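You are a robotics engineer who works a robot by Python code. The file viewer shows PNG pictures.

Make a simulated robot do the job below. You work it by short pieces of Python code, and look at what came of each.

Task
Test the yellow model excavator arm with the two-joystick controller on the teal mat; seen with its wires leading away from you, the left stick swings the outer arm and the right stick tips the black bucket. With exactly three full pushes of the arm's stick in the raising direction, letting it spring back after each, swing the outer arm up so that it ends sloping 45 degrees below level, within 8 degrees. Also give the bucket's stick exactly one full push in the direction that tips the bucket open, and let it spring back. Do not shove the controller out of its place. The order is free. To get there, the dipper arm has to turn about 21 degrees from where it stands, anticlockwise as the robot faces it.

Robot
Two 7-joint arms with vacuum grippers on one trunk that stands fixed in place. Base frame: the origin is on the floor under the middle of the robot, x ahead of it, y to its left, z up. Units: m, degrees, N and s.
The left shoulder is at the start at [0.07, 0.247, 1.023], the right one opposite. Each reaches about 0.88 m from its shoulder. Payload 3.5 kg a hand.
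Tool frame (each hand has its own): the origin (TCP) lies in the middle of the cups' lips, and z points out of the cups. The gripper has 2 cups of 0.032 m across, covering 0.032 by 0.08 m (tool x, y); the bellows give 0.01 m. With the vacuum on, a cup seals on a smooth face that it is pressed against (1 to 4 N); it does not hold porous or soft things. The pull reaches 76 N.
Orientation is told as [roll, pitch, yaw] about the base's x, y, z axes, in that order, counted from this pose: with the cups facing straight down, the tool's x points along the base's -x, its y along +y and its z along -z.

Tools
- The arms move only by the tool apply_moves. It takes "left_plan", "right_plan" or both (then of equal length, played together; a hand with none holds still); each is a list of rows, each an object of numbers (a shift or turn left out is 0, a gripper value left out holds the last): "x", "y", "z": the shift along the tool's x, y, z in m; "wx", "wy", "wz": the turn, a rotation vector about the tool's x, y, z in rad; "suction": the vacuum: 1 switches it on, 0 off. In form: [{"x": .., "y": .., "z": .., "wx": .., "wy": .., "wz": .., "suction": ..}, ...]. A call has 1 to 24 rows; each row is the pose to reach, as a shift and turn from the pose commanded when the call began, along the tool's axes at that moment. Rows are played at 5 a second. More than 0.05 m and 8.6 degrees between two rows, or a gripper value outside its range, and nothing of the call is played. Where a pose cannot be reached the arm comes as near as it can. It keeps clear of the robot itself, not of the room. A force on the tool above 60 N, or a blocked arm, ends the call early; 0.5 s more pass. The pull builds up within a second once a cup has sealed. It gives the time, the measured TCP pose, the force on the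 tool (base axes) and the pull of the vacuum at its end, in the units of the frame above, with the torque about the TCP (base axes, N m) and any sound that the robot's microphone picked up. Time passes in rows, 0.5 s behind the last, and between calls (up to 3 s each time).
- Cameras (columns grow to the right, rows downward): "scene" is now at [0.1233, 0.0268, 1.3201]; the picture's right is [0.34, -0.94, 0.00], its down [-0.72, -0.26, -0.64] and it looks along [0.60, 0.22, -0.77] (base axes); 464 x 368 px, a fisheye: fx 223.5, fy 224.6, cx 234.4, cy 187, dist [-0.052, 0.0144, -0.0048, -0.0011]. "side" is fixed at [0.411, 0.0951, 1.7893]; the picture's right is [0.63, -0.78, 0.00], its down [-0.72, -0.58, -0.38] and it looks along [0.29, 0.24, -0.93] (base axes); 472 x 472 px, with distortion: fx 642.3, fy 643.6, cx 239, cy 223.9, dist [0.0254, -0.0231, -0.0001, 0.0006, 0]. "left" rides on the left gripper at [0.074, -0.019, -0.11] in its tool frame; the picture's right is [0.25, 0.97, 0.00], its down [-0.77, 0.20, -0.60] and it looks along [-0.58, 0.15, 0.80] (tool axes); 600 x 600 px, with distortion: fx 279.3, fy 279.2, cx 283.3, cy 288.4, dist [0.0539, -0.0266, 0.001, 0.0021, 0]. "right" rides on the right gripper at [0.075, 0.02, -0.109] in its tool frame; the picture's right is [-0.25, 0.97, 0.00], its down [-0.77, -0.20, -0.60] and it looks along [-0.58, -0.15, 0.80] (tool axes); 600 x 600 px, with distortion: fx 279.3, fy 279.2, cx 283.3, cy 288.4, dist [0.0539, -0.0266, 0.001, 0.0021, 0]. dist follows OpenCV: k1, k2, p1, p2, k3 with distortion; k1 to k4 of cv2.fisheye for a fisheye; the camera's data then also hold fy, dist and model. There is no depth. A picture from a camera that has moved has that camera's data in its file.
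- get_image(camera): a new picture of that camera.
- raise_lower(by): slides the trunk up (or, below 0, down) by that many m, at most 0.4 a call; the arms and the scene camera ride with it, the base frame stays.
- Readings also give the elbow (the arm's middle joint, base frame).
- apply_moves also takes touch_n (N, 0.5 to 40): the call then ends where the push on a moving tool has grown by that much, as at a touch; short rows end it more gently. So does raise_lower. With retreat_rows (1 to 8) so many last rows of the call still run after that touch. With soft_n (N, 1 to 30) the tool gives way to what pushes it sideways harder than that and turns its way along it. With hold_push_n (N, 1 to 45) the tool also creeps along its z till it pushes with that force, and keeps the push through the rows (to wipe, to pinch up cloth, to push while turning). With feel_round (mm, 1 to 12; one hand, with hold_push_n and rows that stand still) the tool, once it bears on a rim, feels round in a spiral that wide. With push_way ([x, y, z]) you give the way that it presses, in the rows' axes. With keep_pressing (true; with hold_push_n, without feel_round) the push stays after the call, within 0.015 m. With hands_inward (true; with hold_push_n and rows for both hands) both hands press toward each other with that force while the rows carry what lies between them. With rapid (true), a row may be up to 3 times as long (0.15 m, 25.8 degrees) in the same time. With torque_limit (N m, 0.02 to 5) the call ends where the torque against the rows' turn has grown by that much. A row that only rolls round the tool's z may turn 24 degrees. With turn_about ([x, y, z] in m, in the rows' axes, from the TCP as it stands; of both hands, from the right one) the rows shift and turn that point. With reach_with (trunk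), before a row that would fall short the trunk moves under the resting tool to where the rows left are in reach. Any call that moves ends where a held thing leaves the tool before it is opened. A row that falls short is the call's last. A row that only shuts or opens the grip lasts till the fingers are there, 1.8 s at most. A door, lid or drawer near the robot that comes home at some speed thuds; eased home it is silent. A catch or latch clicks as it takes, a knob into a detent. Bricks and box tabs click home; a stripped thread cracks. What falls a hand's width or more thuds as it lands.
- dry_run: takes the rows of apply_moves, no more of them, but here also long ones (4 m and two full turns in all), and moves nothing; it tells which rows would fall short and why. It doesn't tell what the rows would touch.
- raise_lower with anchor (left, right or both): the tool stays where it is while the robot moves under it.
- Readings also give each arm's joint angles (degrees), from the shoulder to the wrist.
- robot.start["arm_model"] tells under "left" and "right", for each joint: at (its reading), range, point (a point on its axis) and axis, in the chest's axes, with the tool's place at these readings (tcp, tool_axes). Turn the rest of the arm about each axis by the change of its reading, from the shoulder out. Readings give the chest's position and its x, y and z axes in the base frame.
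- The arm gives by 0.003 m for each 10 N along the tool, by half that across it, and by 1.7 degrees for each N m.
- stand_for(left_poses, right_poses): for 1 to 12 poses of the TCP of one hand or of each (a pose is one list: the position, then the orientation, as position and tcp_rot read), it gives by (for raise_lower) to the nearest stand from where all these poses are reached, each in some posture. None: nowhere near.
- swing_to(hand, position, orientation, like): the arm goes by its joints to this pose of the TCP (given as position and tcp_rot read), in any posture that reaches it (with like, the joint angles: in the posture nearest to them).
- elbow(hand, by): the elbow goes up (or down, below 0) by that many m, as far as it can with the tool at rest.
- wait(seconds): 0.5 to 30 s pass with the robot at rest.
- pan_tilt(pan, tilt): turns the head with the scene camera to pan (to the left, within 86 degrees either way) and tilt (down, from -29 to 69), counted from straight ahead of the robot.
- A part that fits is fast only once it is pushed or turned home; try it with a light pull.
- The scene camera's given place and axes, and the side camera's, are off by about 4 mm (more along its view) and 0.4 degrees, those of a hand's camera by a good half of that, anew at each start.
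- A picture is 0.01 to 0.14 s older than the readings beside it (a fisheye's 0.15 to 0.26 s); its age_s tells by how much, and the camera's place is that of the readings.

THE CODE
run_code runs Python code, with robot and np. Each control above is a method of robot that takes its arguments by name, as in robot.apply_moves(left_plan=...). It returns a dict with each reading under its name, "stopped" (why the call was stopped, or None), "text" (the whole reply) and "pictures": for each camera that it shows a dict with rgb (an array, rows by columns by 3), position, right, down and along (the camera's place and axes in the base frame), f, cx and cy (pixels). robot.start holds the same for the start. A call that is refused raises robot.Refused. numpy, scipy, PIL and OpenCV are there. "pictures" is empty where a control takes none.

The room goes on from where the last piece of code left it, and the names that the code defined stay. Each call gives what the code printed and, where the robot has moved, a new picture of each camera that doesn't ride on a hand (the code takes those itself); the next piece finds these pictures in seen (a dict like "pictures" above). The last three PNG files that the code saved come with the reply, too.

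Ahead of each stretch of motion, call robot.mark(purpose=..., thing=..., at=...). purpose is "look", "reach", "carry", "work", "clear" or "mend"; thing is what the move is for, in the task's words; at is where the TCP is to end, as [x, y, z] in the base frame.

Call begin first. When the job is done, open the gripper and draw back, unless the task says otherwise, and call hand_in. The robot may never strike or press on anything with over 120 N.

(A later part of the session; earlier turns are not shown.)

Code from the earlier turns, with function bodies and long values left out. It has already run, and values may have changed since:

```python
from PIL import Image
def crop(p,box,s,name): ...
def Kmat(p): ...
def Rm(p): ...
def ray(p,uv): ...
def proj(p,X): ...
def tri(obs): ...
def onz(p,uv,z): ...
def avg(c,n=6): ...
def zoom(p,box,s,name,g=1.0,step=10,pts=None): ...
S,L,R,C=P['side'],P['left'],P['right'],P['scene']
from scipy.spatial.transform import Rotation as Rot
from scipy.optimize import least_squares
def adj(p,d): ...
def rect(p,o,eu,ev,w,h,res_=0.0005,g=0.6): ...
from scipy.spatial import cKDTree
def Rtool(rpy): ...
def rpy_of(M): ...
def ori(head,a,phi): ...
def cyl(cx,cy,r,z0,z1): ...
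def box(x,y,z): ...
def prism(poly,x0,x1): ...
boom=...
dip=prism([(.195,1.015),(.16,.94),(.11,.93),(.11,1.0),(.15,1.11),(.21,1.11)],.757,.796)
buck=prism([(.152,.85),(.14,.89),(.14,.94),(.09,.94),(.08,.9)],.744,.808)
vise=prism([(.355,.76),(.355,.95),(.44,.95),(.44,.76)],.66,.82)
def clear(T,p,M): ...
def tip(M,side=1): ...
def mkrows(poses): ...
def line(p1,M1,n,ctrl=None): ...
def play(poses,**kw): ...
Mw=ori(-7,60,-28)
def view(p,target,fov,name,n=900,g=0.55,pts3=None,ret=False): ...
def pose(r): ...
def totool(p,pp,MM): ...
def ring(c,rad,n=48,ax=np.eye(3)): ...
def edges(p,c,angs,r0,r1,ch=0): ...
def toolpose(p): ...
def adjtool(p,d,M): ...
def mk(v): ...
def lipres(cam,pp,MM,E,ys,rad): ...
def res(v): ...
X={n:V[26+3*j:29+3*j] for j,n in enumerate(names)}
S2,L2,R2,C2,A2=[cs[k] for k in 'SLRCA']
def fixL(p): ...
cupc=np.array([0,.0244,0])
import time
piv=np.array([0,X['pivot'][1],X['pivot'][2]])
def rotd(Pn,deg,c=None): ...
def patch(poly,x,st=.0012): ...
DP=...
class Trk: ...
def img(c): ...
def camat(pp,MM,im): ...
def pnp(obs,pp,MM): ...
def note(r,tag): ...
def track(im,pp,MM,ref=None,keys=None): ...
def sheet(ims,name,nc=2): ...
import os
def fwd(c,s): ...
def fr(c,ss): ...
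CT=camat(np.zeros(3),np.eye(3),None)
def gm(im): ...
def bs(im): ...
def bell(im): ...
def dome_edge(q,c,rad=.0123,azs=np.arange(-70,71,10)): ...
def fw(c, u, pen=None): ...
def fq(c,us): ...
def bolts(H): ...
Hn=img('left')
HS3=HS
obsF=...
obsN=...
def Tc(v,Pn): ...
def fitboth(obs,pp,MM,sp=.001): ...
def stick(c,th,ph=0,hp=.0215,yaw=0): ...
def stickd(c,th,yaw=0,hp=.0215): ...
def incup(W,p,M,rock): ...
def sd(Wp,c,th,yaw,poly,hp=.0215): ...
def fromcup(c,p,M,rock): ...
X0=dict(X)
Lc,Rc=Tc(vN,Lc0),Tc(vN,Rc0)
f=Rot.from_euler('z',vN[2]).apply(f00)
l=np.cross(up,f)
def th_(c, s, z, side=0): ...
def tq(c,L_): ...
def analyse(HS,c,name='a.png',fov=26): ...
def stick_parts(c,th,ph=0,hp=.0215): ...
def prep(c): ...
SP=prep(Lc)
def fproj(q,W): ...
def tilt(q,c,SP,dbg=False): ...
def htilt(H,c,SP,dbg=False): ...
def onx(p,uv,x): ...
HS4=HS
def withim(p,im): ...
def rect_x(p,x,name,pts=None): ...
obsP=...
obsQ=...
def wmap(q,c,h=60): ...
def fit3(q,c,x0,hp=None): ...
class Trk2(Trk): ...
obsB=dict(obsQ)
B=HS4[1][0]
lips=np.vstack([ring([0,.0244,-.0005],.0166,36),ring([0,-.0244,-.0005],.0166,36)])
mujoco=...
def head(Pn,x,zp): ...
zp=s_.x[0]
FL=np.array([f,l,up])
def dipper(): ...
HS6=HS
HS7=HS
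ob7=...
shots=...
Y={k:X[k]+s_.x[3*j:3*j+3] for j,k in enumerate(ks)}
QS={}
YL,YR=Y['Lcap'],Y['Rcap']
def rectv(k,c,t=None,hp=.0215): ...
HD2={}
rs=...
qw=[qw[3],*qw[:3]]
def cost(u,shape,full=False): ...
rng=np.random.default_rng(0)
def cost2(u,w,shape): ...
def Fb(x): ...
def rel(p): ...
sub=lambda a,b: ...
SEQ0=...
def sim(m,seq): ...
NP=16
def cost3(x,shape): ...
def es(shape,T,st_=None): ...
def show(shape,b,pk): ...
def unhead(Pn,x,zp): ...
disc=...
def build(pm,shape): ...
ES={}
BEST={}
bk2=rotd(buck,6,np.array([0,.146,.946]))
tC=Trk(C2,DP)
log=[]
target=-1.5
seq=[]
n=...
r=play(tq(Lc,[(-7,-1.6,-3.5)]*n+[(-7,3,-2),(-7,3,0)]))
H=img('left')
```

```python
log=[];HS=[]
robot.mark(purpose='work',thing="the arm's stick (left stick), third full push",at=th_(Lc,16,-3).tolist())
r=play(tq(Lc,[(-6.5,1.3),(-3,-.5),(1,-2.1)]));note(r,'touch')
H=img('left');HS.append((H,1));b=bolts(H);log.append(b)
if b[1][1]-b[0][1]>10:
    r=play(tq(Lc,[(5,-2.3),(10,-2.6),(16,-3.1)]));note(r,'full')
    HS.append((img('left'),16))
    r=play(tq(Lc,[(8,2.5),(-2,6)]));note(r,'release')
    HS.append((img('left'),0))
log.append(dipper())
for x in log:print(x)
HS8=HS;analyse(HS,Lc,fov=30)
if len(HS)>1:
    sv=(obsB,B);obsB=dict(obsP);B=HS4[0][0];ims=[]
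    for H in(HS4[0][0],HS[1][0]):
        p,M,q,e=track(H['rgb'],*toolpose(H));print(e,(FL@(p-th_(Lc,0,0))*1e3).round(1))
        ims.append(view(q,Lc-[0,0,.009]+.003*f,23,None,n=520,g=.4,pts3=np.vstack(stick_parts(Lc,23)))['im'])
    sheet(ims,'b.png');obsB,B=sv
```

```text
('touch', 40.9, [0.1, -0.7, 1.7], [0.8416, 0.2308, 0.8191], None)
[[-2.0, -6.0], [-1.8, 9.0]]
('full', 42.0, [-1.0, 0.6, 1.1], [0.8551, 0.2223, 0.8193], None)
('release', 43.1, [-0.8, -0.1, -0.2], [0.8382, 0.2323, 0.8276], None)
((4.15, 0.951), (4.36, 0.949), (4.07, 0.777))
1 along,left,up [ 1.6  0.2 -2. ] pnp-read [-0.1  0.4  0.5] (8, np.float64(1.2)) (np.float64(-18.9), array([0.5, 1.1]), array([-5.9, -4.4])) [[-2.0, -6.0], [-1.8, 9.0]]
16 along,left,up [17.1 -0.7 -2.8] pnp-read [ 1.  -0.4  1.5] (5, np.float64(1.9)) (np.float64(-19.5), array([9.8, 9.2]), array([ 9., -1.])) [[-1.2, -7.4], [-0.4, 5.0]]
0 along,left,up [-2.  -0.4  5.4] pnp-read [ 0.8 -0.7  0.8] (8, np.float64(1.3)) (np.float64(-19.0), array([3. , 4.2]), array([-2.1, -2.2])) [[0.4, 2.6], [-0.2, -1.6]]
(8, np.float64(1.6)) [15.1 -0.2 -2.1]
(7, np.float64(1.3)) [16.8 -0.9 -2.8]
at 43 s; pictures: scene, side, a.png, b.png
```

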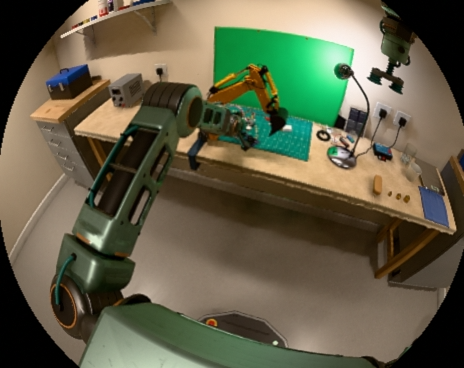

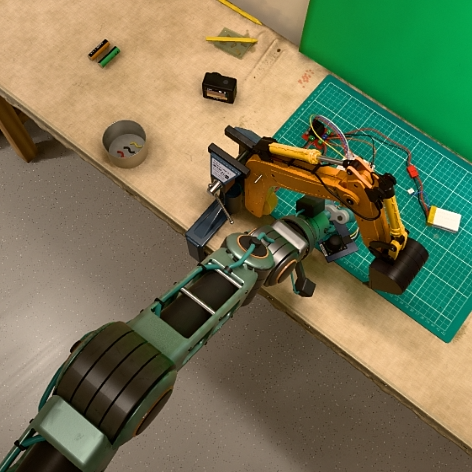

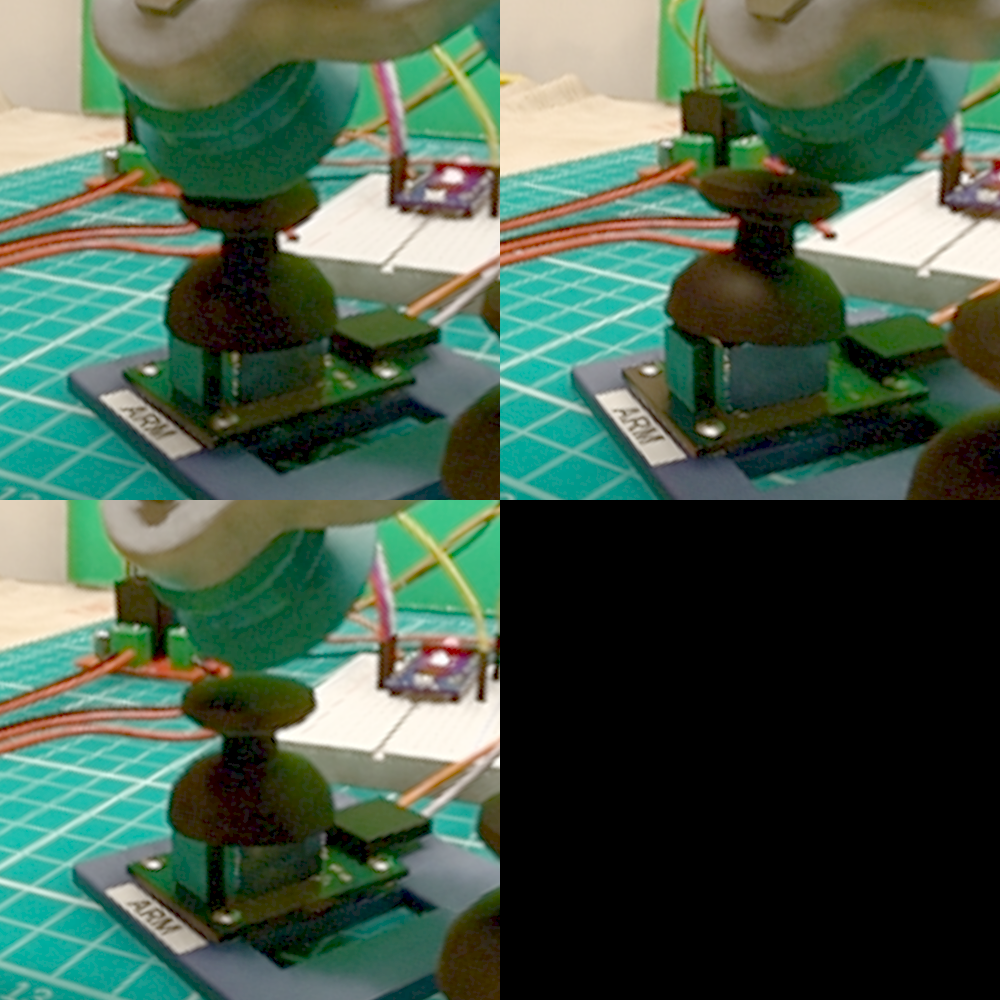

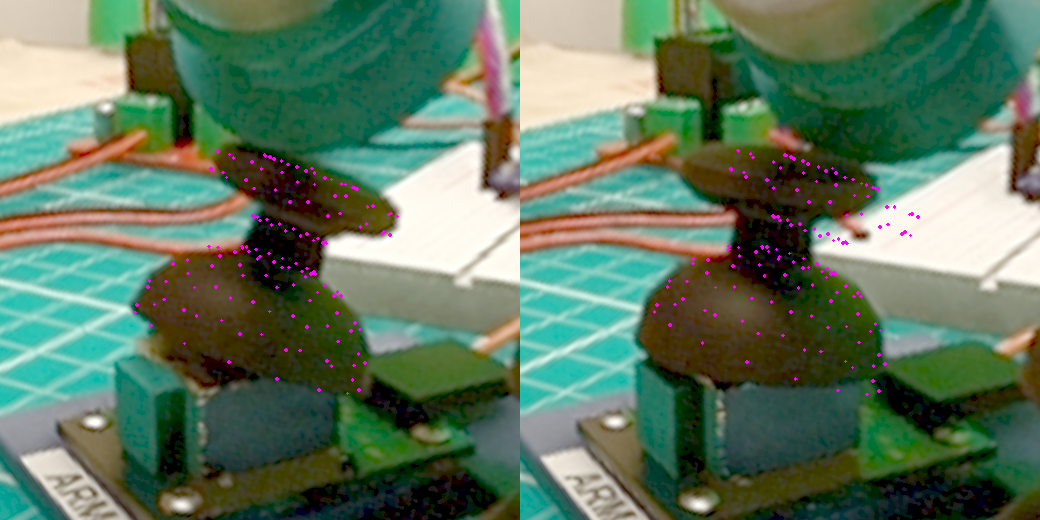

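```python
def best_track(H):
    global obsB,B
    sv=(obsB,B);o=[]
    for ob,im in[(obsP,HS4[0][0]),(obsQ,HS4[1][0]),(obsF,HS3[2][0]),(obsN,Hn),(ob7[3],HS7[3][0])]:
        obsB,B=ob,im;d=np.linalg.norm(toolpose(im)[0]-toolpose(H)[0]);o.append((d,ob,im))
    d,obsB,B=min(o,key=lambda x:x[0]);t=track(H['rgb'],*toolpose(H));obsB,B=sv;return t
Xs_=dict(X);X.update(Y)
def rv(H,t):
    p,M,q,e=best_track(H);print(e,(FL@(p-th_(Lc,0,0))*1e3).round(1),tilt(q,Lc,SP),dome_edge(q,Lc))
    return view(q,Lc-[0,0,.009]+.003*f,2*np.degrees(np.arctan(.02/np.linalg.norm(Lc-q['position']))),None,n=480,g=.4,pts3=np.vstack(stick_parts(Lc,t)))['im']
sheet([rv(HS8[0][0],0),rv(HS8[1][0],8),rv(HS7[1][0],8),rv(HS3[2][0],8),rv(HS3[1][0],8),rv(HS6[0][0],-12)],'a.png',3)
zoom(HS8[1][0],(190,220,420,360),4.5,'c.png',0.5,pts=proj(CT,lips))
```

```text
(8, np.float64(1.0)) [ 1.7  0.3 -2. ] -3.0 (np.float64(-18.9), array([0.8, 1.6]), array([-5.5, -4. ]))
(7, np.float64(0.8)) [16.9 -0.9 -2.8] 6.0 (np.float64(-17.9), array([10.1,  1. ]), array([ 8.9, -1.5]))
(7, np.float64(0.8)) [10.6  0.2 -2.7] 4.0 (np.float64(-19.7), array([9.9, 8.2]), array([ 7.7, -2.7]))
(10, np.float64(1.0)) [  6.   -2.3 -11.5] -10.0 (np.float64(-19.9), array([8.9, 7.9]), array([ 6.1, -3.7]))
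(6, np.float64(5.5)) [ 2.1 -3.8 -9.9] -9.0 (np.float64(-20.4), array([ 8.7, 10.2]), array([ 5.4, -3.4]))
(8, np.float64(0.9)) [-5.9 -2.7 -1.2] -14.0 (np.float64(-19.4), array([-9.5,  4.4]), array([-15.4,  -3.6]))
at 43 s; pictures: a.png, c.png
```

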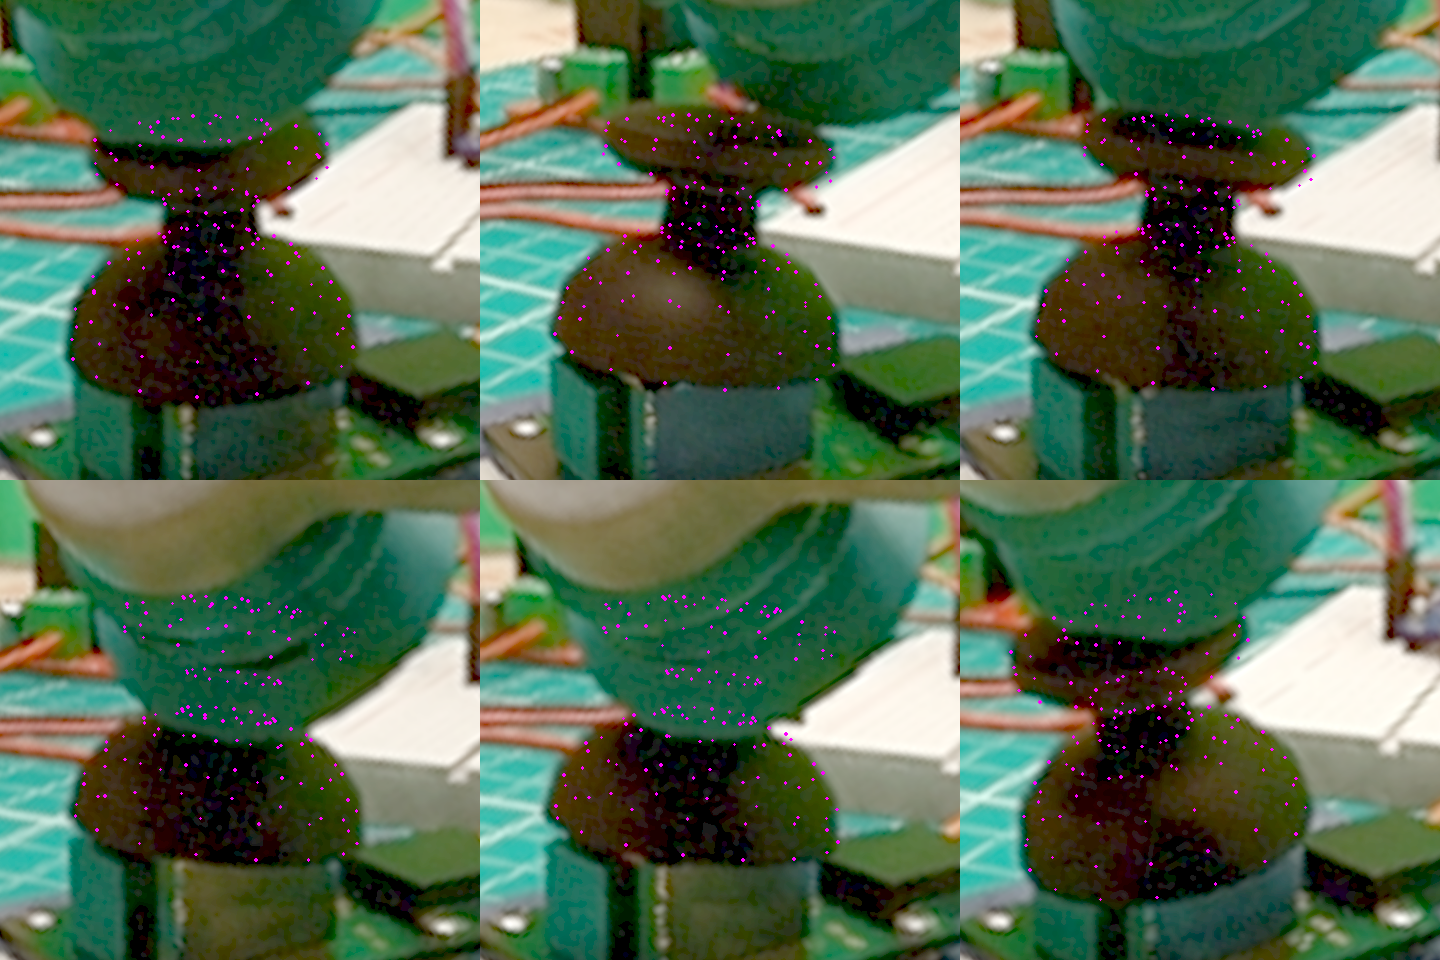

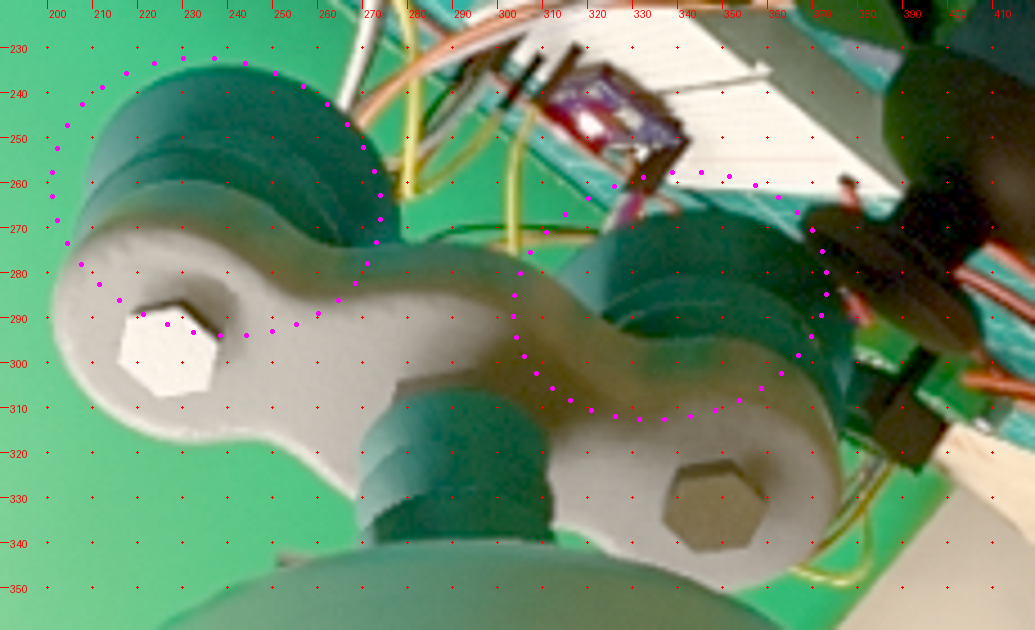

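```python
H=HS8[1][0]
for H in(HS8[0][0],HS8[1][0]):
    bo=np.array(bolts(H));e=edges(H,(243,266),range(70,176,7),20,46,ch=1)
    s_=least_squares(lambda y:rs((y-10)*[.1,.1,.001]),[11,10.3,11],diff_step=1e-3,loss='soft_l1');x=(s_.x-10)*[.1,.1,.001];print(np.degrees(x[:2]),x[2]*1e3);HD2[id(H)]=(*np.degrees(x[:2]),x[2]*1e3)
SEQ0['T']=[((-6,0,2.5),0,None),((-2.4,.2,-.4),.2,None),((1.7,.3,-2),.2,(*HD2[id(HS8[0][0])],-.5,*Fb((.1,-.7,1.7))),.25),((5.5,0,-2.1),.2,None),((10.3,-.3,-2.2),.2,None),((16.9,-.9,-2.8),.2,(*HD2[id(HS8[1][0])],8,*Fb((-1,.6,1.1))),.5)]
nw=sum(len(v) for v in SEQ0.values())
lo=np.array([.04,.02,.3,0,.0075,.0145,.001,.0015,500,-.0003,0,-3.8,-.1,-.001,.004,-4]);hi=np.array([.15,.11,1.6,.004,.0105,.0185,.0045,.005,1400,.0003,2,-2.6,.1,.0005,.012,-2.6])
def gain(tr,k=.85,dz=6.9): return np.clip((tr-dz)*k,0,14.5).sum()*.01
def show(shape,b,pk):
    print(shape,round(b[0],1),pk,(lo+(hi-lo)*np.clip(b[1][:NP],0,1)).round(4).tolist())
    print('   ',{k:[a[:4].round(1).tolist() for a,_ in v[0]] for k,v in b[2].items()})
    print('    R',b[2]['R'][1][-125::5].round().astype(int).tolist(),'\n    B',b[2]['B'][1][-50::3].round().astype(int).tolist(),'\n    T',b[2]['T'][1][-100::4].round().astype(int).tolist(),round(gain(b[2]['T'][1]),1),round(gain(b[2]['T'][1],1.6),1))
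POOL={}
for shape in[(8,'c'),(6,'c'),(8,'e')]:
    t=time.time();o=[]
    while time.time()-t<70:
        x=np.r_[rng.random(NP),np.zeros(3*nw)];c,R_=cost3(x,shape)
        ends=[R_['A'][0][1][0][3],R_['R'][0][2][0][3],R_['R'][0][3][0][3],R_['R'][0][4][0][3],R_['B'][0][2][0][3],R_['T'][0][1][0][3]]
        o.append((np.abs(np.array(ends)-[23,18,13,23,15,8]).sum(),c,x,ends,R_['B'][1].max(),R_['T'][1].max()))
    o.sort(key=lambda a:a[0]+a[1]/30);POOL[shape]=o;print(shape,len(o))
    for a in o[:6]: print('  ',round(a[0]),round(a[1]),np.round(a[3]),'peaks',round(a[4]),round(a[5]),(lo+(hi-lo)*a[2][:NP]).round(4).tolist())
```

```text
[10.2798025   0.23374524] 1.2925048866955073
[8.77923821 7.21022286] 0.9625892974015766
(8, 'c') 1504
   14 103 [23. 19. 23. 23. 17.  8.] peaks 23 23 [0.1042, 0.0617, 1.3043, 0.0017, 0.0091, 0.0178, 0.0024, 0.0039, 1003.4823, 0.0001, 0.8152, -3.0198, 0.0368, -0.0008, 0.008, -3.2607]
   13 142 [23. 20. 23. 23. 15.  8.] peaks 23 23 [0.099, 0.0785, 1.3825, 0.0014, 0.0093, 0.0185, 0.0031, 0.0046, 624.59, 0.0002, 1.4456, -2.8504, 0.0863, -0.0002, 0.0058, -3.9136]
   14 125 [23. 21. 20. 23. 17.  9.] peaks 23 23 [0.1475, 0.0963, 0.7959, 0.0025, 0.008, 0.0167, 0.0012, 0.0025, 1099.8015, 0.0001, 1.8044, -3.3573, 0.059, -0.0004, 0.0114, -2.8164]
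   14 122 [23. 16. 19. 23. 18. 10.] peaks 22 24 [0.0775, 0.0867, 0.7633, 0.0022, 0.0083, 0.0174, 0.002, 0.0036, 1191.1339, 0.0, 0.2598, -3.1445, -0.0951, -0.0004, 0.0097, -3.5494]
   14 110 [23. 23. 21. 23. 15.  9.] peaks 23 23 [0.1132, 0.0716, 0.7939, 0.0014, 0.0079, 0.0178, 0.0022, 0.0049, 1273.1736, 0.0002, 0.4929, -3.05, 0.0316, 0.0002, 0.0063, -2.626]
   14 117 [23. 21. 23. 23. 17.  8.] peaks 23 24 [0.1432, 0.0768, 0.9579, 0.0013, 0.0084, 0.018, 0.0012, 0.0028, 892.978, -0.0, 1.1934, -2.7487, 0.0423, -0.0007, 0.008, -3.5284]
(6, 'c') 1628
   13 120 [21. 16. 18. 23. 15.  5.] peaks 23 23 [0.1279, 0.0969, 1.4004, 0.0031, 0.0092, 0.0169, 0.0028, 0.0046, 1306.6609, -0.0001, 0.2209, -3.5722, -0.0706, -0.0005, 0.0068, -3.7777]
   14 174 [23. 23. 17. 23. 16.  5.] peaks 23 23 [0.1151, 0.0644, 0.3917, 0.0028, 0.009, 0.0183, 0.003, 0.0039, 631.0267, 0.0001, 0.5205, -2.8049, -0.0597, 0.0002, 0.0065, -3.3467]
   16 165 [23. 23. 22. 23. 14.  9.] peaks 23 23 [0.046, 0.0809, 0.8603, 0.0039, 0.009, 0.017, 0.0032, 0.0035, 986.1749, -0.0002, 0.4528, -2.6243, -0.0842, -0.0009, 0.0087, -3.0909]
   18 127 [21. 19. 23. 23. 18. 10.] peaks 23 23 [0.1427, 0.0708, 1.5421, 0.0037, 0.0097, 0.0168, 0.0035, 0.0047, 976.5692, 0.0002, 0.868, -2.9023, -0.0496, -0.001, 0.009, -3.566]
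   17 203 [23. 23. 23. 23. 16.  7.] peaks 23 23 [0.074, 0.0397, 0.9932, 0.0019, 0.009, 0.0185, 0.0033, 0.0022, 1323.0922, -0.0002, 1.407, -3.7845, -0.0382, 0.0002, 0.0109, -3.6304]
   19 169 [21. 23. 19. 23. 14.  2.] peaks 23 23 [0.0604, 0.0848, 1.3704, 0.0031, 0.0086, 0.0173, 0.0024, 0.0038, 1306.5156, -0.0002, 0.3316, -3.4993, -0.0742, -0.0007, 0.0074, -3.6253]
(8, 'e') 1347
   17 140 [19. 19. 21. 23. 13. 11.] peaks 22 23 [0.0707, 0.0701, 0.4556, 0.0031, 0.0102, 0.0181, 0.003, 0.0019, 793.0611, 0.0002, 0.2809, -3.2371, 0.0322, -0.0007, 0.0115, -3.0933]
   26 169 [23. 23. 23. 23. 16. 17.] peaks 23 23 [0.0445, 0.0281, 0.4266, 0.0033, 0.0099, 0.017, 0.0037, 0.0022, 716.0079, -0.0003, 0.6589, -3.23, -0.0768, -0.0005, 0.0081, -2.9145]
   27 131 [17. 16. 16. 20. 17. 19.] peaks 23 23 [0.1066, 0.0982, 1.3469, 0.0027, 0.0101, 0.0179, 0.0015, 0.005, 806.8819, 0.0002, 0.0898, -3.2568, -0.0995, -0.0006, 0.0086, -3.4644]
   26 165 [21. 20. 23. 23. 15. 20.] peaks 23 23 [0.0576, 0.0902, 1.2405, 0.0026, 0.0098, 0.0177, 0.0028, 0.0016, 1210.4017, -0.0002, 0.2494, -3.3245, -0.082, -0.0006, 0.0048, -3.8593]
   26 166 [17. 22. 23. 22. 16. 12.] peaks 23 23 [0.1313, 0.07, 0.7304, 0.0024, 0.0102, 0.0176, 0.0027, 0.002, 1389.0702, 0.0002, 1.4737, -3.4386, 0.0559, 0.0, 0.009, -3.0659]
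   28 126 [ 8. 16. 21. 23. 13.  9.] peaks 23 19 [0.1405, 0.0924, 1.1543, 0.0023, 0.0096, 0.0166, 0.0022, 0.0017, 911.5051, 0.0002, 0.5142, -3.4798, -0.0614, 0.0001, 0.0096, -3.4612]
at 43 s; pictures: none, as the robot has not moved
```

```python
log=[];target=21.0
robot.mark(purpose='mend',thing="the arm's stick (left stick): trim the outer arm to 45 degrees after the slip",at=th_(Lc,9,-2.6).tolist())
hold=(9,-2.6,-.3)
r=play(tq(Lc,[(-6,3.5),(-6.5,1.3),(-3,-.5,-.3),(1,-2.1,-.3),(4.5,-2.3,-.3),(7.5,-2.5,-.3),hold]));note(r,'half')
seq=[];n=0;H9=None
for i in range(16):
    pc=img('scene');a,c=tC(pc['rgb']);seq.append((i*.6-pc['age_s'],a));log.append((a,c,pc['age_s']))
    if c<.6 or a>14.5 and len(seq)==1:break
    if len(seq)>=2:
        z=np.array(seq[-3:]);rate=np.polyfit(z[:,0],z[:,1],1)[0]
        if rate<1.0 and len(seq)>=3:break
        if rate>=1.0:
            left=(target-a)/rate-.8-pc['age_s']
            if left<.9: n=int(max(0,round(left/.2)));log.append((rate,left,n));break
r=play(tq(Lc,[hold]*n+[(2,1.5),(-6,6)]));note(r,'release')
log.append(dipper())
for x in log:print(x)
s9=img('side');rect_x(withim(S2,s9['rgb']),.763,'b.png',rotd(np.array([X[k] for k in['pivot','dot','rodpin']]),21))
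```

```text
('half', 44.7, [-0.7, 0.1, 0.5], [0.8461, 0.226, 0.8192], None)
(4.05, 0.954, 0.192)
(4.08, 0.954, 0.192)
(4.06, 0.955, 0.192)
('release', 45.8, [0.1, 0.5, 0.0], [0.8359, 0.2339, 0.8285], None)
((4.06, 0.951), (4.18, 0.949), (4.36, 0.783))
at 46 s; pictures: scene, side, b.png
```

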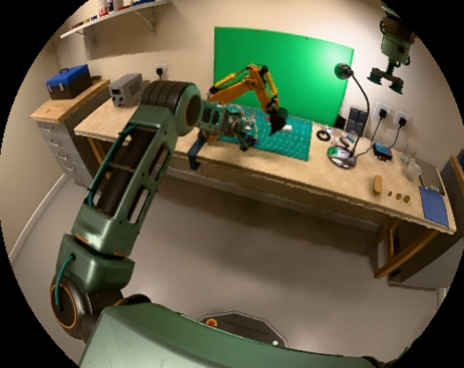

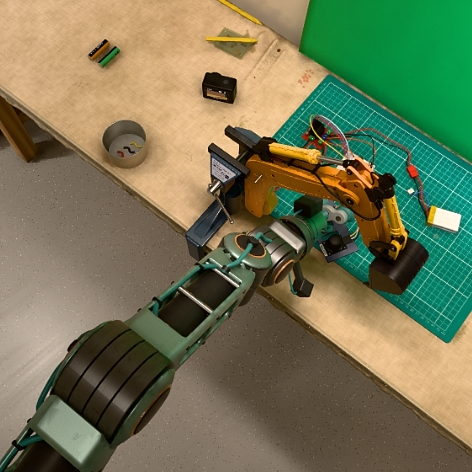

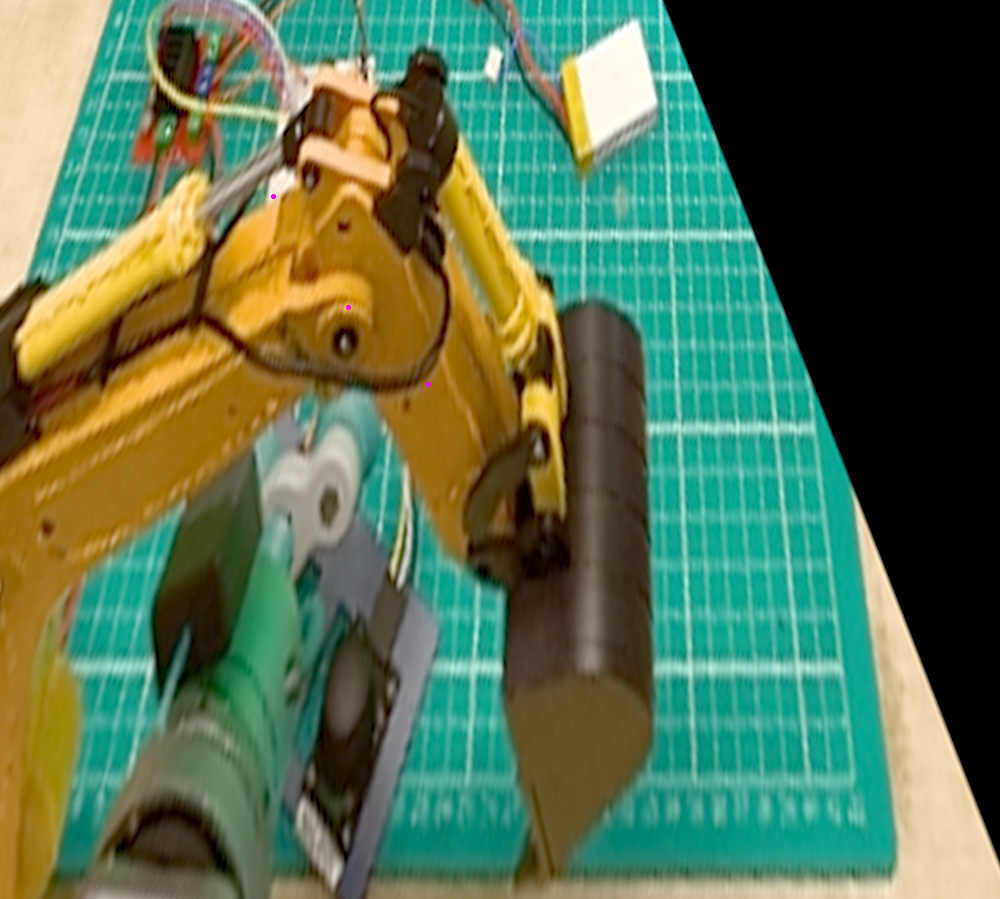

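```python
log=[];target=21.0;HS=[]
robot.mark(purpose='mend',thing="the arm's stick (left stick): trim the outer arm to 45 degrees after the slip",at=th_(Lc,11.5,-2.8).tolist())
hold=(11,-2.7,-.3)
r=play(tq(Lc,[(-6.3,3.5),(-6.5,1.3),(-3,-.5,-.3),(1,-2.1,-.3),(5,-2.3,-.3),(8.5,-2.5,-.3),hold]));note(r,'half')
seq=[];n=0;last=4.06;k=0
for i in range(24):
    pc=img('scene');a,c=tC(pc['rgb']);seq.append((k*.6-pc['age_s'],a));k+=1;log.append((a,c))
    if c<.6 or a>19 or (a>12 and len(seq)==1):break
    if len(seq)>=2:
        z=np.array(seq[-3:]);rate=np.polyfit(z[:,0],z[:,1],1)[0]
        if rate<1.5:
            H=img('left');HS.append((H,hold[0]));b=bolts(H);log.append(b)
            if hold[0]>=13.3 or b[1][1]-b[0][1]<15:break
            hold=(hold[0]+.8,hold[1]-.08,-.3);r=play(tq(Lc,[hold]));note(r,hold);seq=[];k=0
        else:
            left=(target-a)/rate-.8-pc['age_s']
            if left<.9: n=int(max(0,round(left/.2)));log.append((rate,left,n));break
            if left>1.5 and not(HS and HS[-1][1]==hold[0]): HS.append((img('left'),hold[0]));k+=1
r=play(tq(Lc,[hold]*n+[(3,1.5),(-6,6)]));note(r,'release')
log.append(dipper())
for x in log:print(x)
HS9=HS+[(img('left'),0)];sheet([rv(H,11 if s else 0) for H,s in HS9],'a.png')
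s9=img('side');rect_x(withim(S2,s9['rgb']),.763,'b.png',rotd(np.array([X[k] for k in['pivot','dot','rodpin']]),21))
```

```text
('half', 47.7, [-0.7, 0.0, 0.8], [0.8502, 0.2239, 0.8184], None)
(4.14, 0.95)
(4.14, 0.951)
[[-2.2, -7.4], [-2.4, 11.2]]
((11.8, -2.7800000000000002, -0.3), 48.2, [0.3, 0.5, 2.2], [0.8505, 0.2252, 0.8196], None)
(5.55, 0.964)
(5.54, 0.964)
[[-2.2, -7.4], [-2.4, 11.2]]
((12.600000000000001, -2.8600000000000003, -0.3), 48.9, [-0.6, -0.4, 2.7], [0.8508, 0.224, 0.8197], None)
(8.67, 0.935)
(11.85, 0.947)
(np.float64(5.1125401929260486), np.float64(0.7967169811320742), 4)
('release', 52.3, [-0.8, 0.0, -0.5], [0.8351, 0.2332, 0.8266], None)
((20.07, 0.916), (20.3, 0.819), (17.95, 0.524))
(9, np.float64(1.3)) [12.1 -1.6 -2.6] 8.0 (np.float64(-20.1), array([11.3,  7.2]), array([ 1. , -5.5]))
(8, np.float64(1.1)) [11.8 -0.8 -2.9] 6.0 (np.float64(-18.2), array([ 9.3, -0.1]), array([ 7.9, -3.8]))
(8, np.float64(1.1)) [-5.4 -1.1  5.9] -2.0 (np.float64(-18.4), array([1.7, 1.6]), array([-2.9, -1.3]))
at 52 s; pictures: scene, side, a.png, b.png
```

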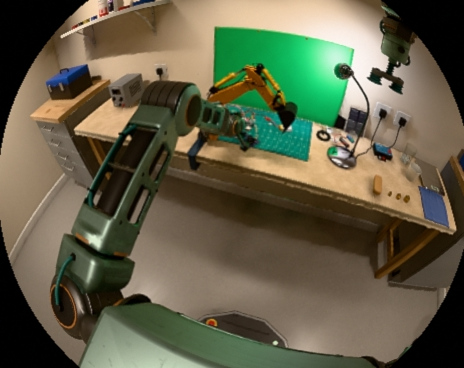

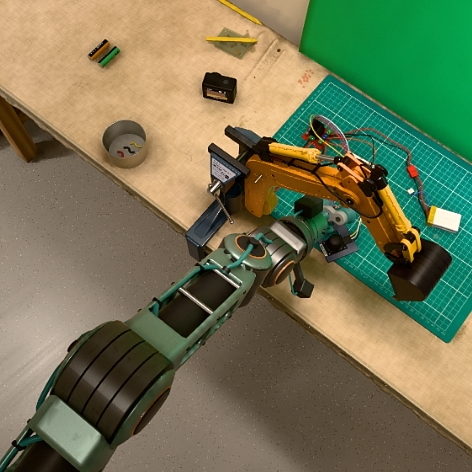

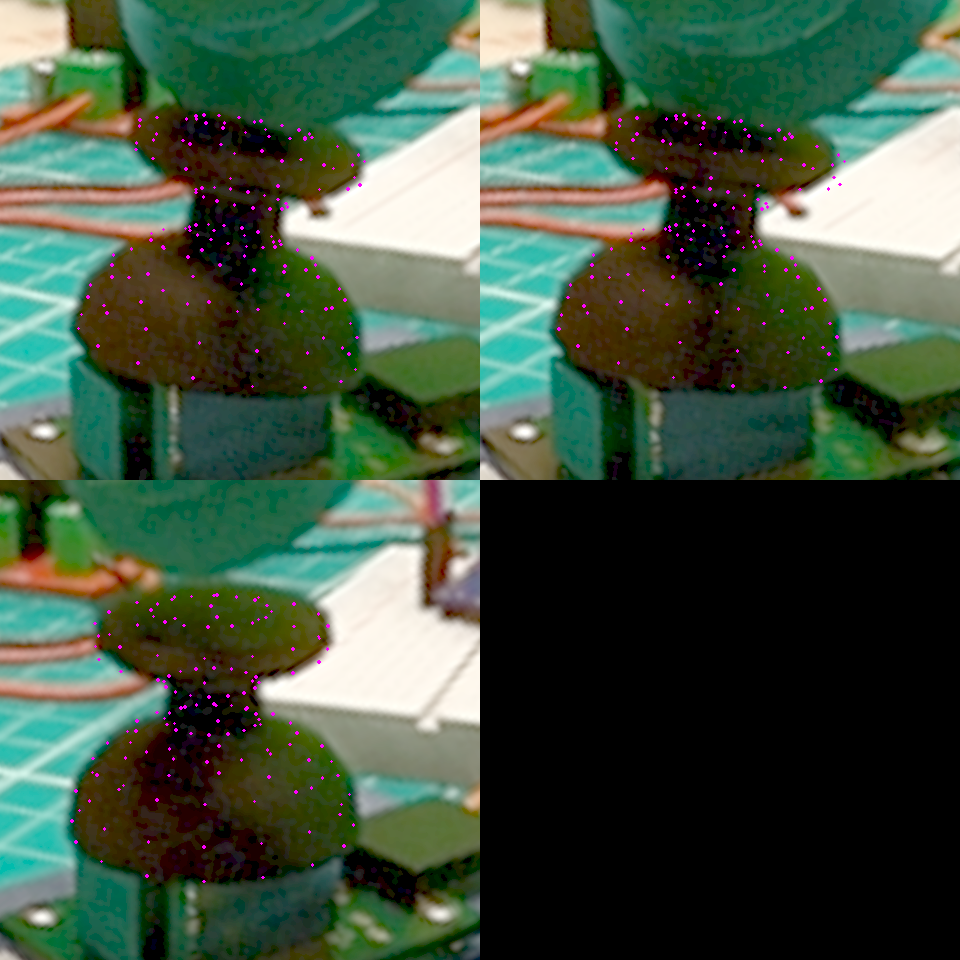

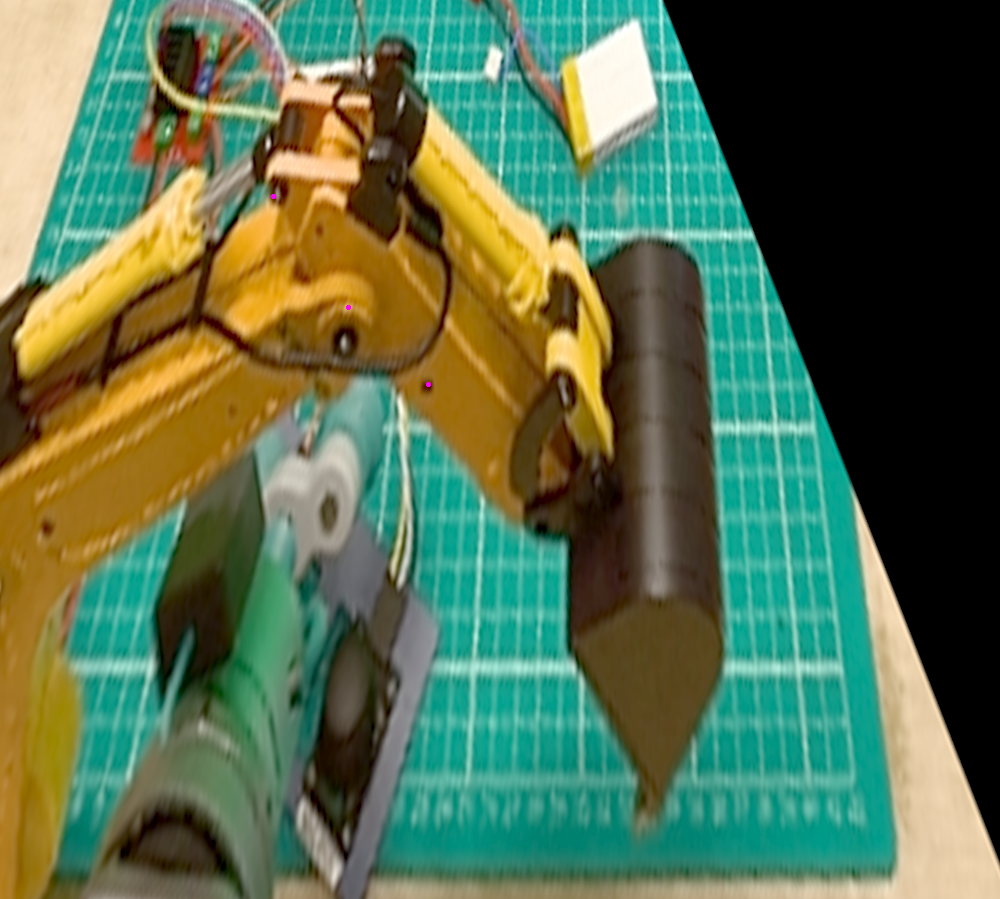

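```python
T20=cKDTree(np.vstack([boom,rotd(dip,20),rotd(bk2,20),vise]))
pE=np.array([0.60,0.25,0.98]);path=line(pE,ori(-7,45,-20),12,ctrl=[0.72,0.235,0.875])
print([min(clear(T20,p,M).values()) for p,M in path]);dr=robot.dry_run(left_plan=mkrows(path))['text'];print(dr)
if 'every row' in dr:
    robot.mark(purpose='clear',thing='the two-joystick controller',at=pE.tolist())
    r=play(path);print(r['text'])
sE=img('side');print(dipper())
ims=[]
for p in[S,sE]:
    zoom(p,(285,185,375,275),5.5,'t.png',0.6,pts=proj(S2,[X0[k] for k in X0 if k.startswith('plate') or 'cap' in k]));ims.append(Image.open('t.png').copy())
os.remove('t.png');sheet(ims,'a.png')
rect_x(withim(C2,img('scene')['rgb']),.763,'b.png',[piv+t*np.array([0,-.7071,-.7071]) for t in np.arange(0,.12,.01)])
```

```text
[28, 29, 28, 30, 36, 56, 73, 73, 74, 81, 89, 93]
every row is in reach
clock: 55.1
left_position: [0.6001, 0.2498, 0.9795]
left_tcp_rot: [-18.6, -41.6, 20.5]
left_force: [-0.3, -0.4, -1.6]
left_torque: [0.0, 0.02, 0.01]
left_pull: 0.0
left_joint angles: [158.8, -2.9, -8.2, 118.4, -13.4, 3.9, 13.5]
left_elbow: [0.2265, 0.2293, 1.3441]
right_position: [0.5375, -0.1208, 1.2125]
right_tcp_rot: [0.0, -0.1, 0.0]
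right_force: [-0.2, 0.4, -0.2]
right_torque: [-0.02, 0.0, 0.01]
right_pull: 0.0
right_joint angles: [158.6, -10.4, 14.6, 61.2, 37.0, -96.9, -19.3]
right_elbow: [0.2259, -0.1749, 1.3365]
left joints allow a turn about the tool's z of: [130.0, -170.0]
trunk travel left (down, up): [-0.519, 0.321]
chest position: [0.0015, -0.0002, 1.023]
chest axes: [[1.0, 0.0, -0.0002], [0.0, 1.0, 0.0], [0.0002, 0.0, 1.0]]
head pan, tilt: [20.0, 50.0]
((20.62, 0.932), (20.17, 0.833), (17.96, 0.52))
at 55 s; pictures: scene, side, a.png, b.png
```

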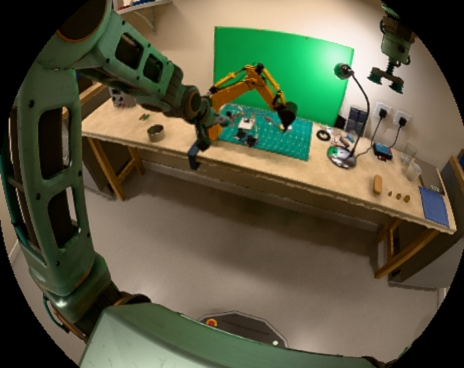

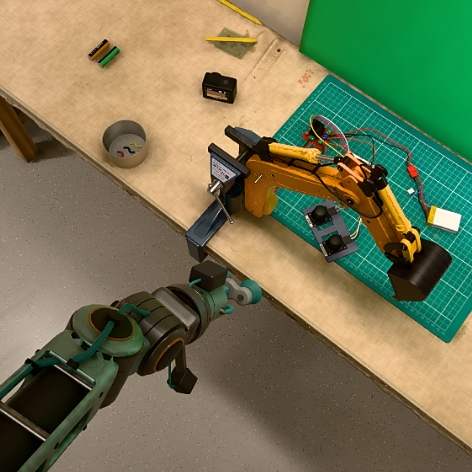

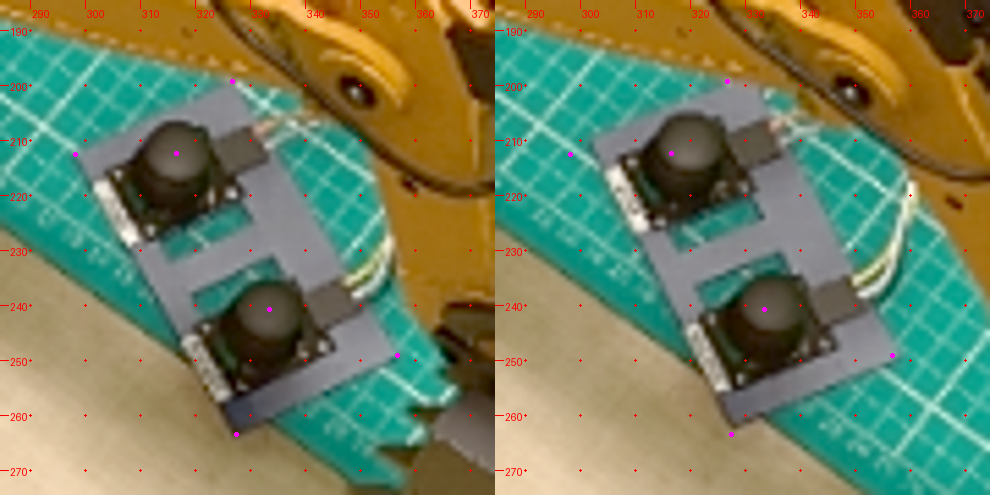

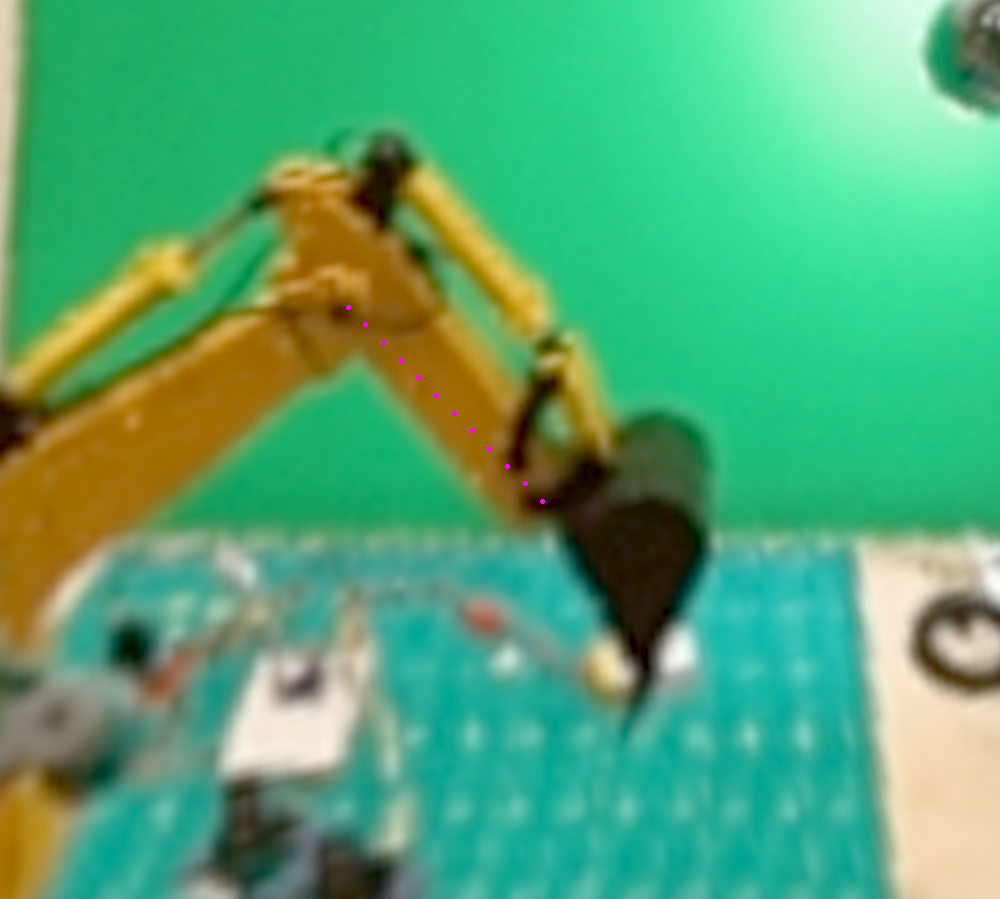

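Request:
hand_in()

```text
Handed in.
```

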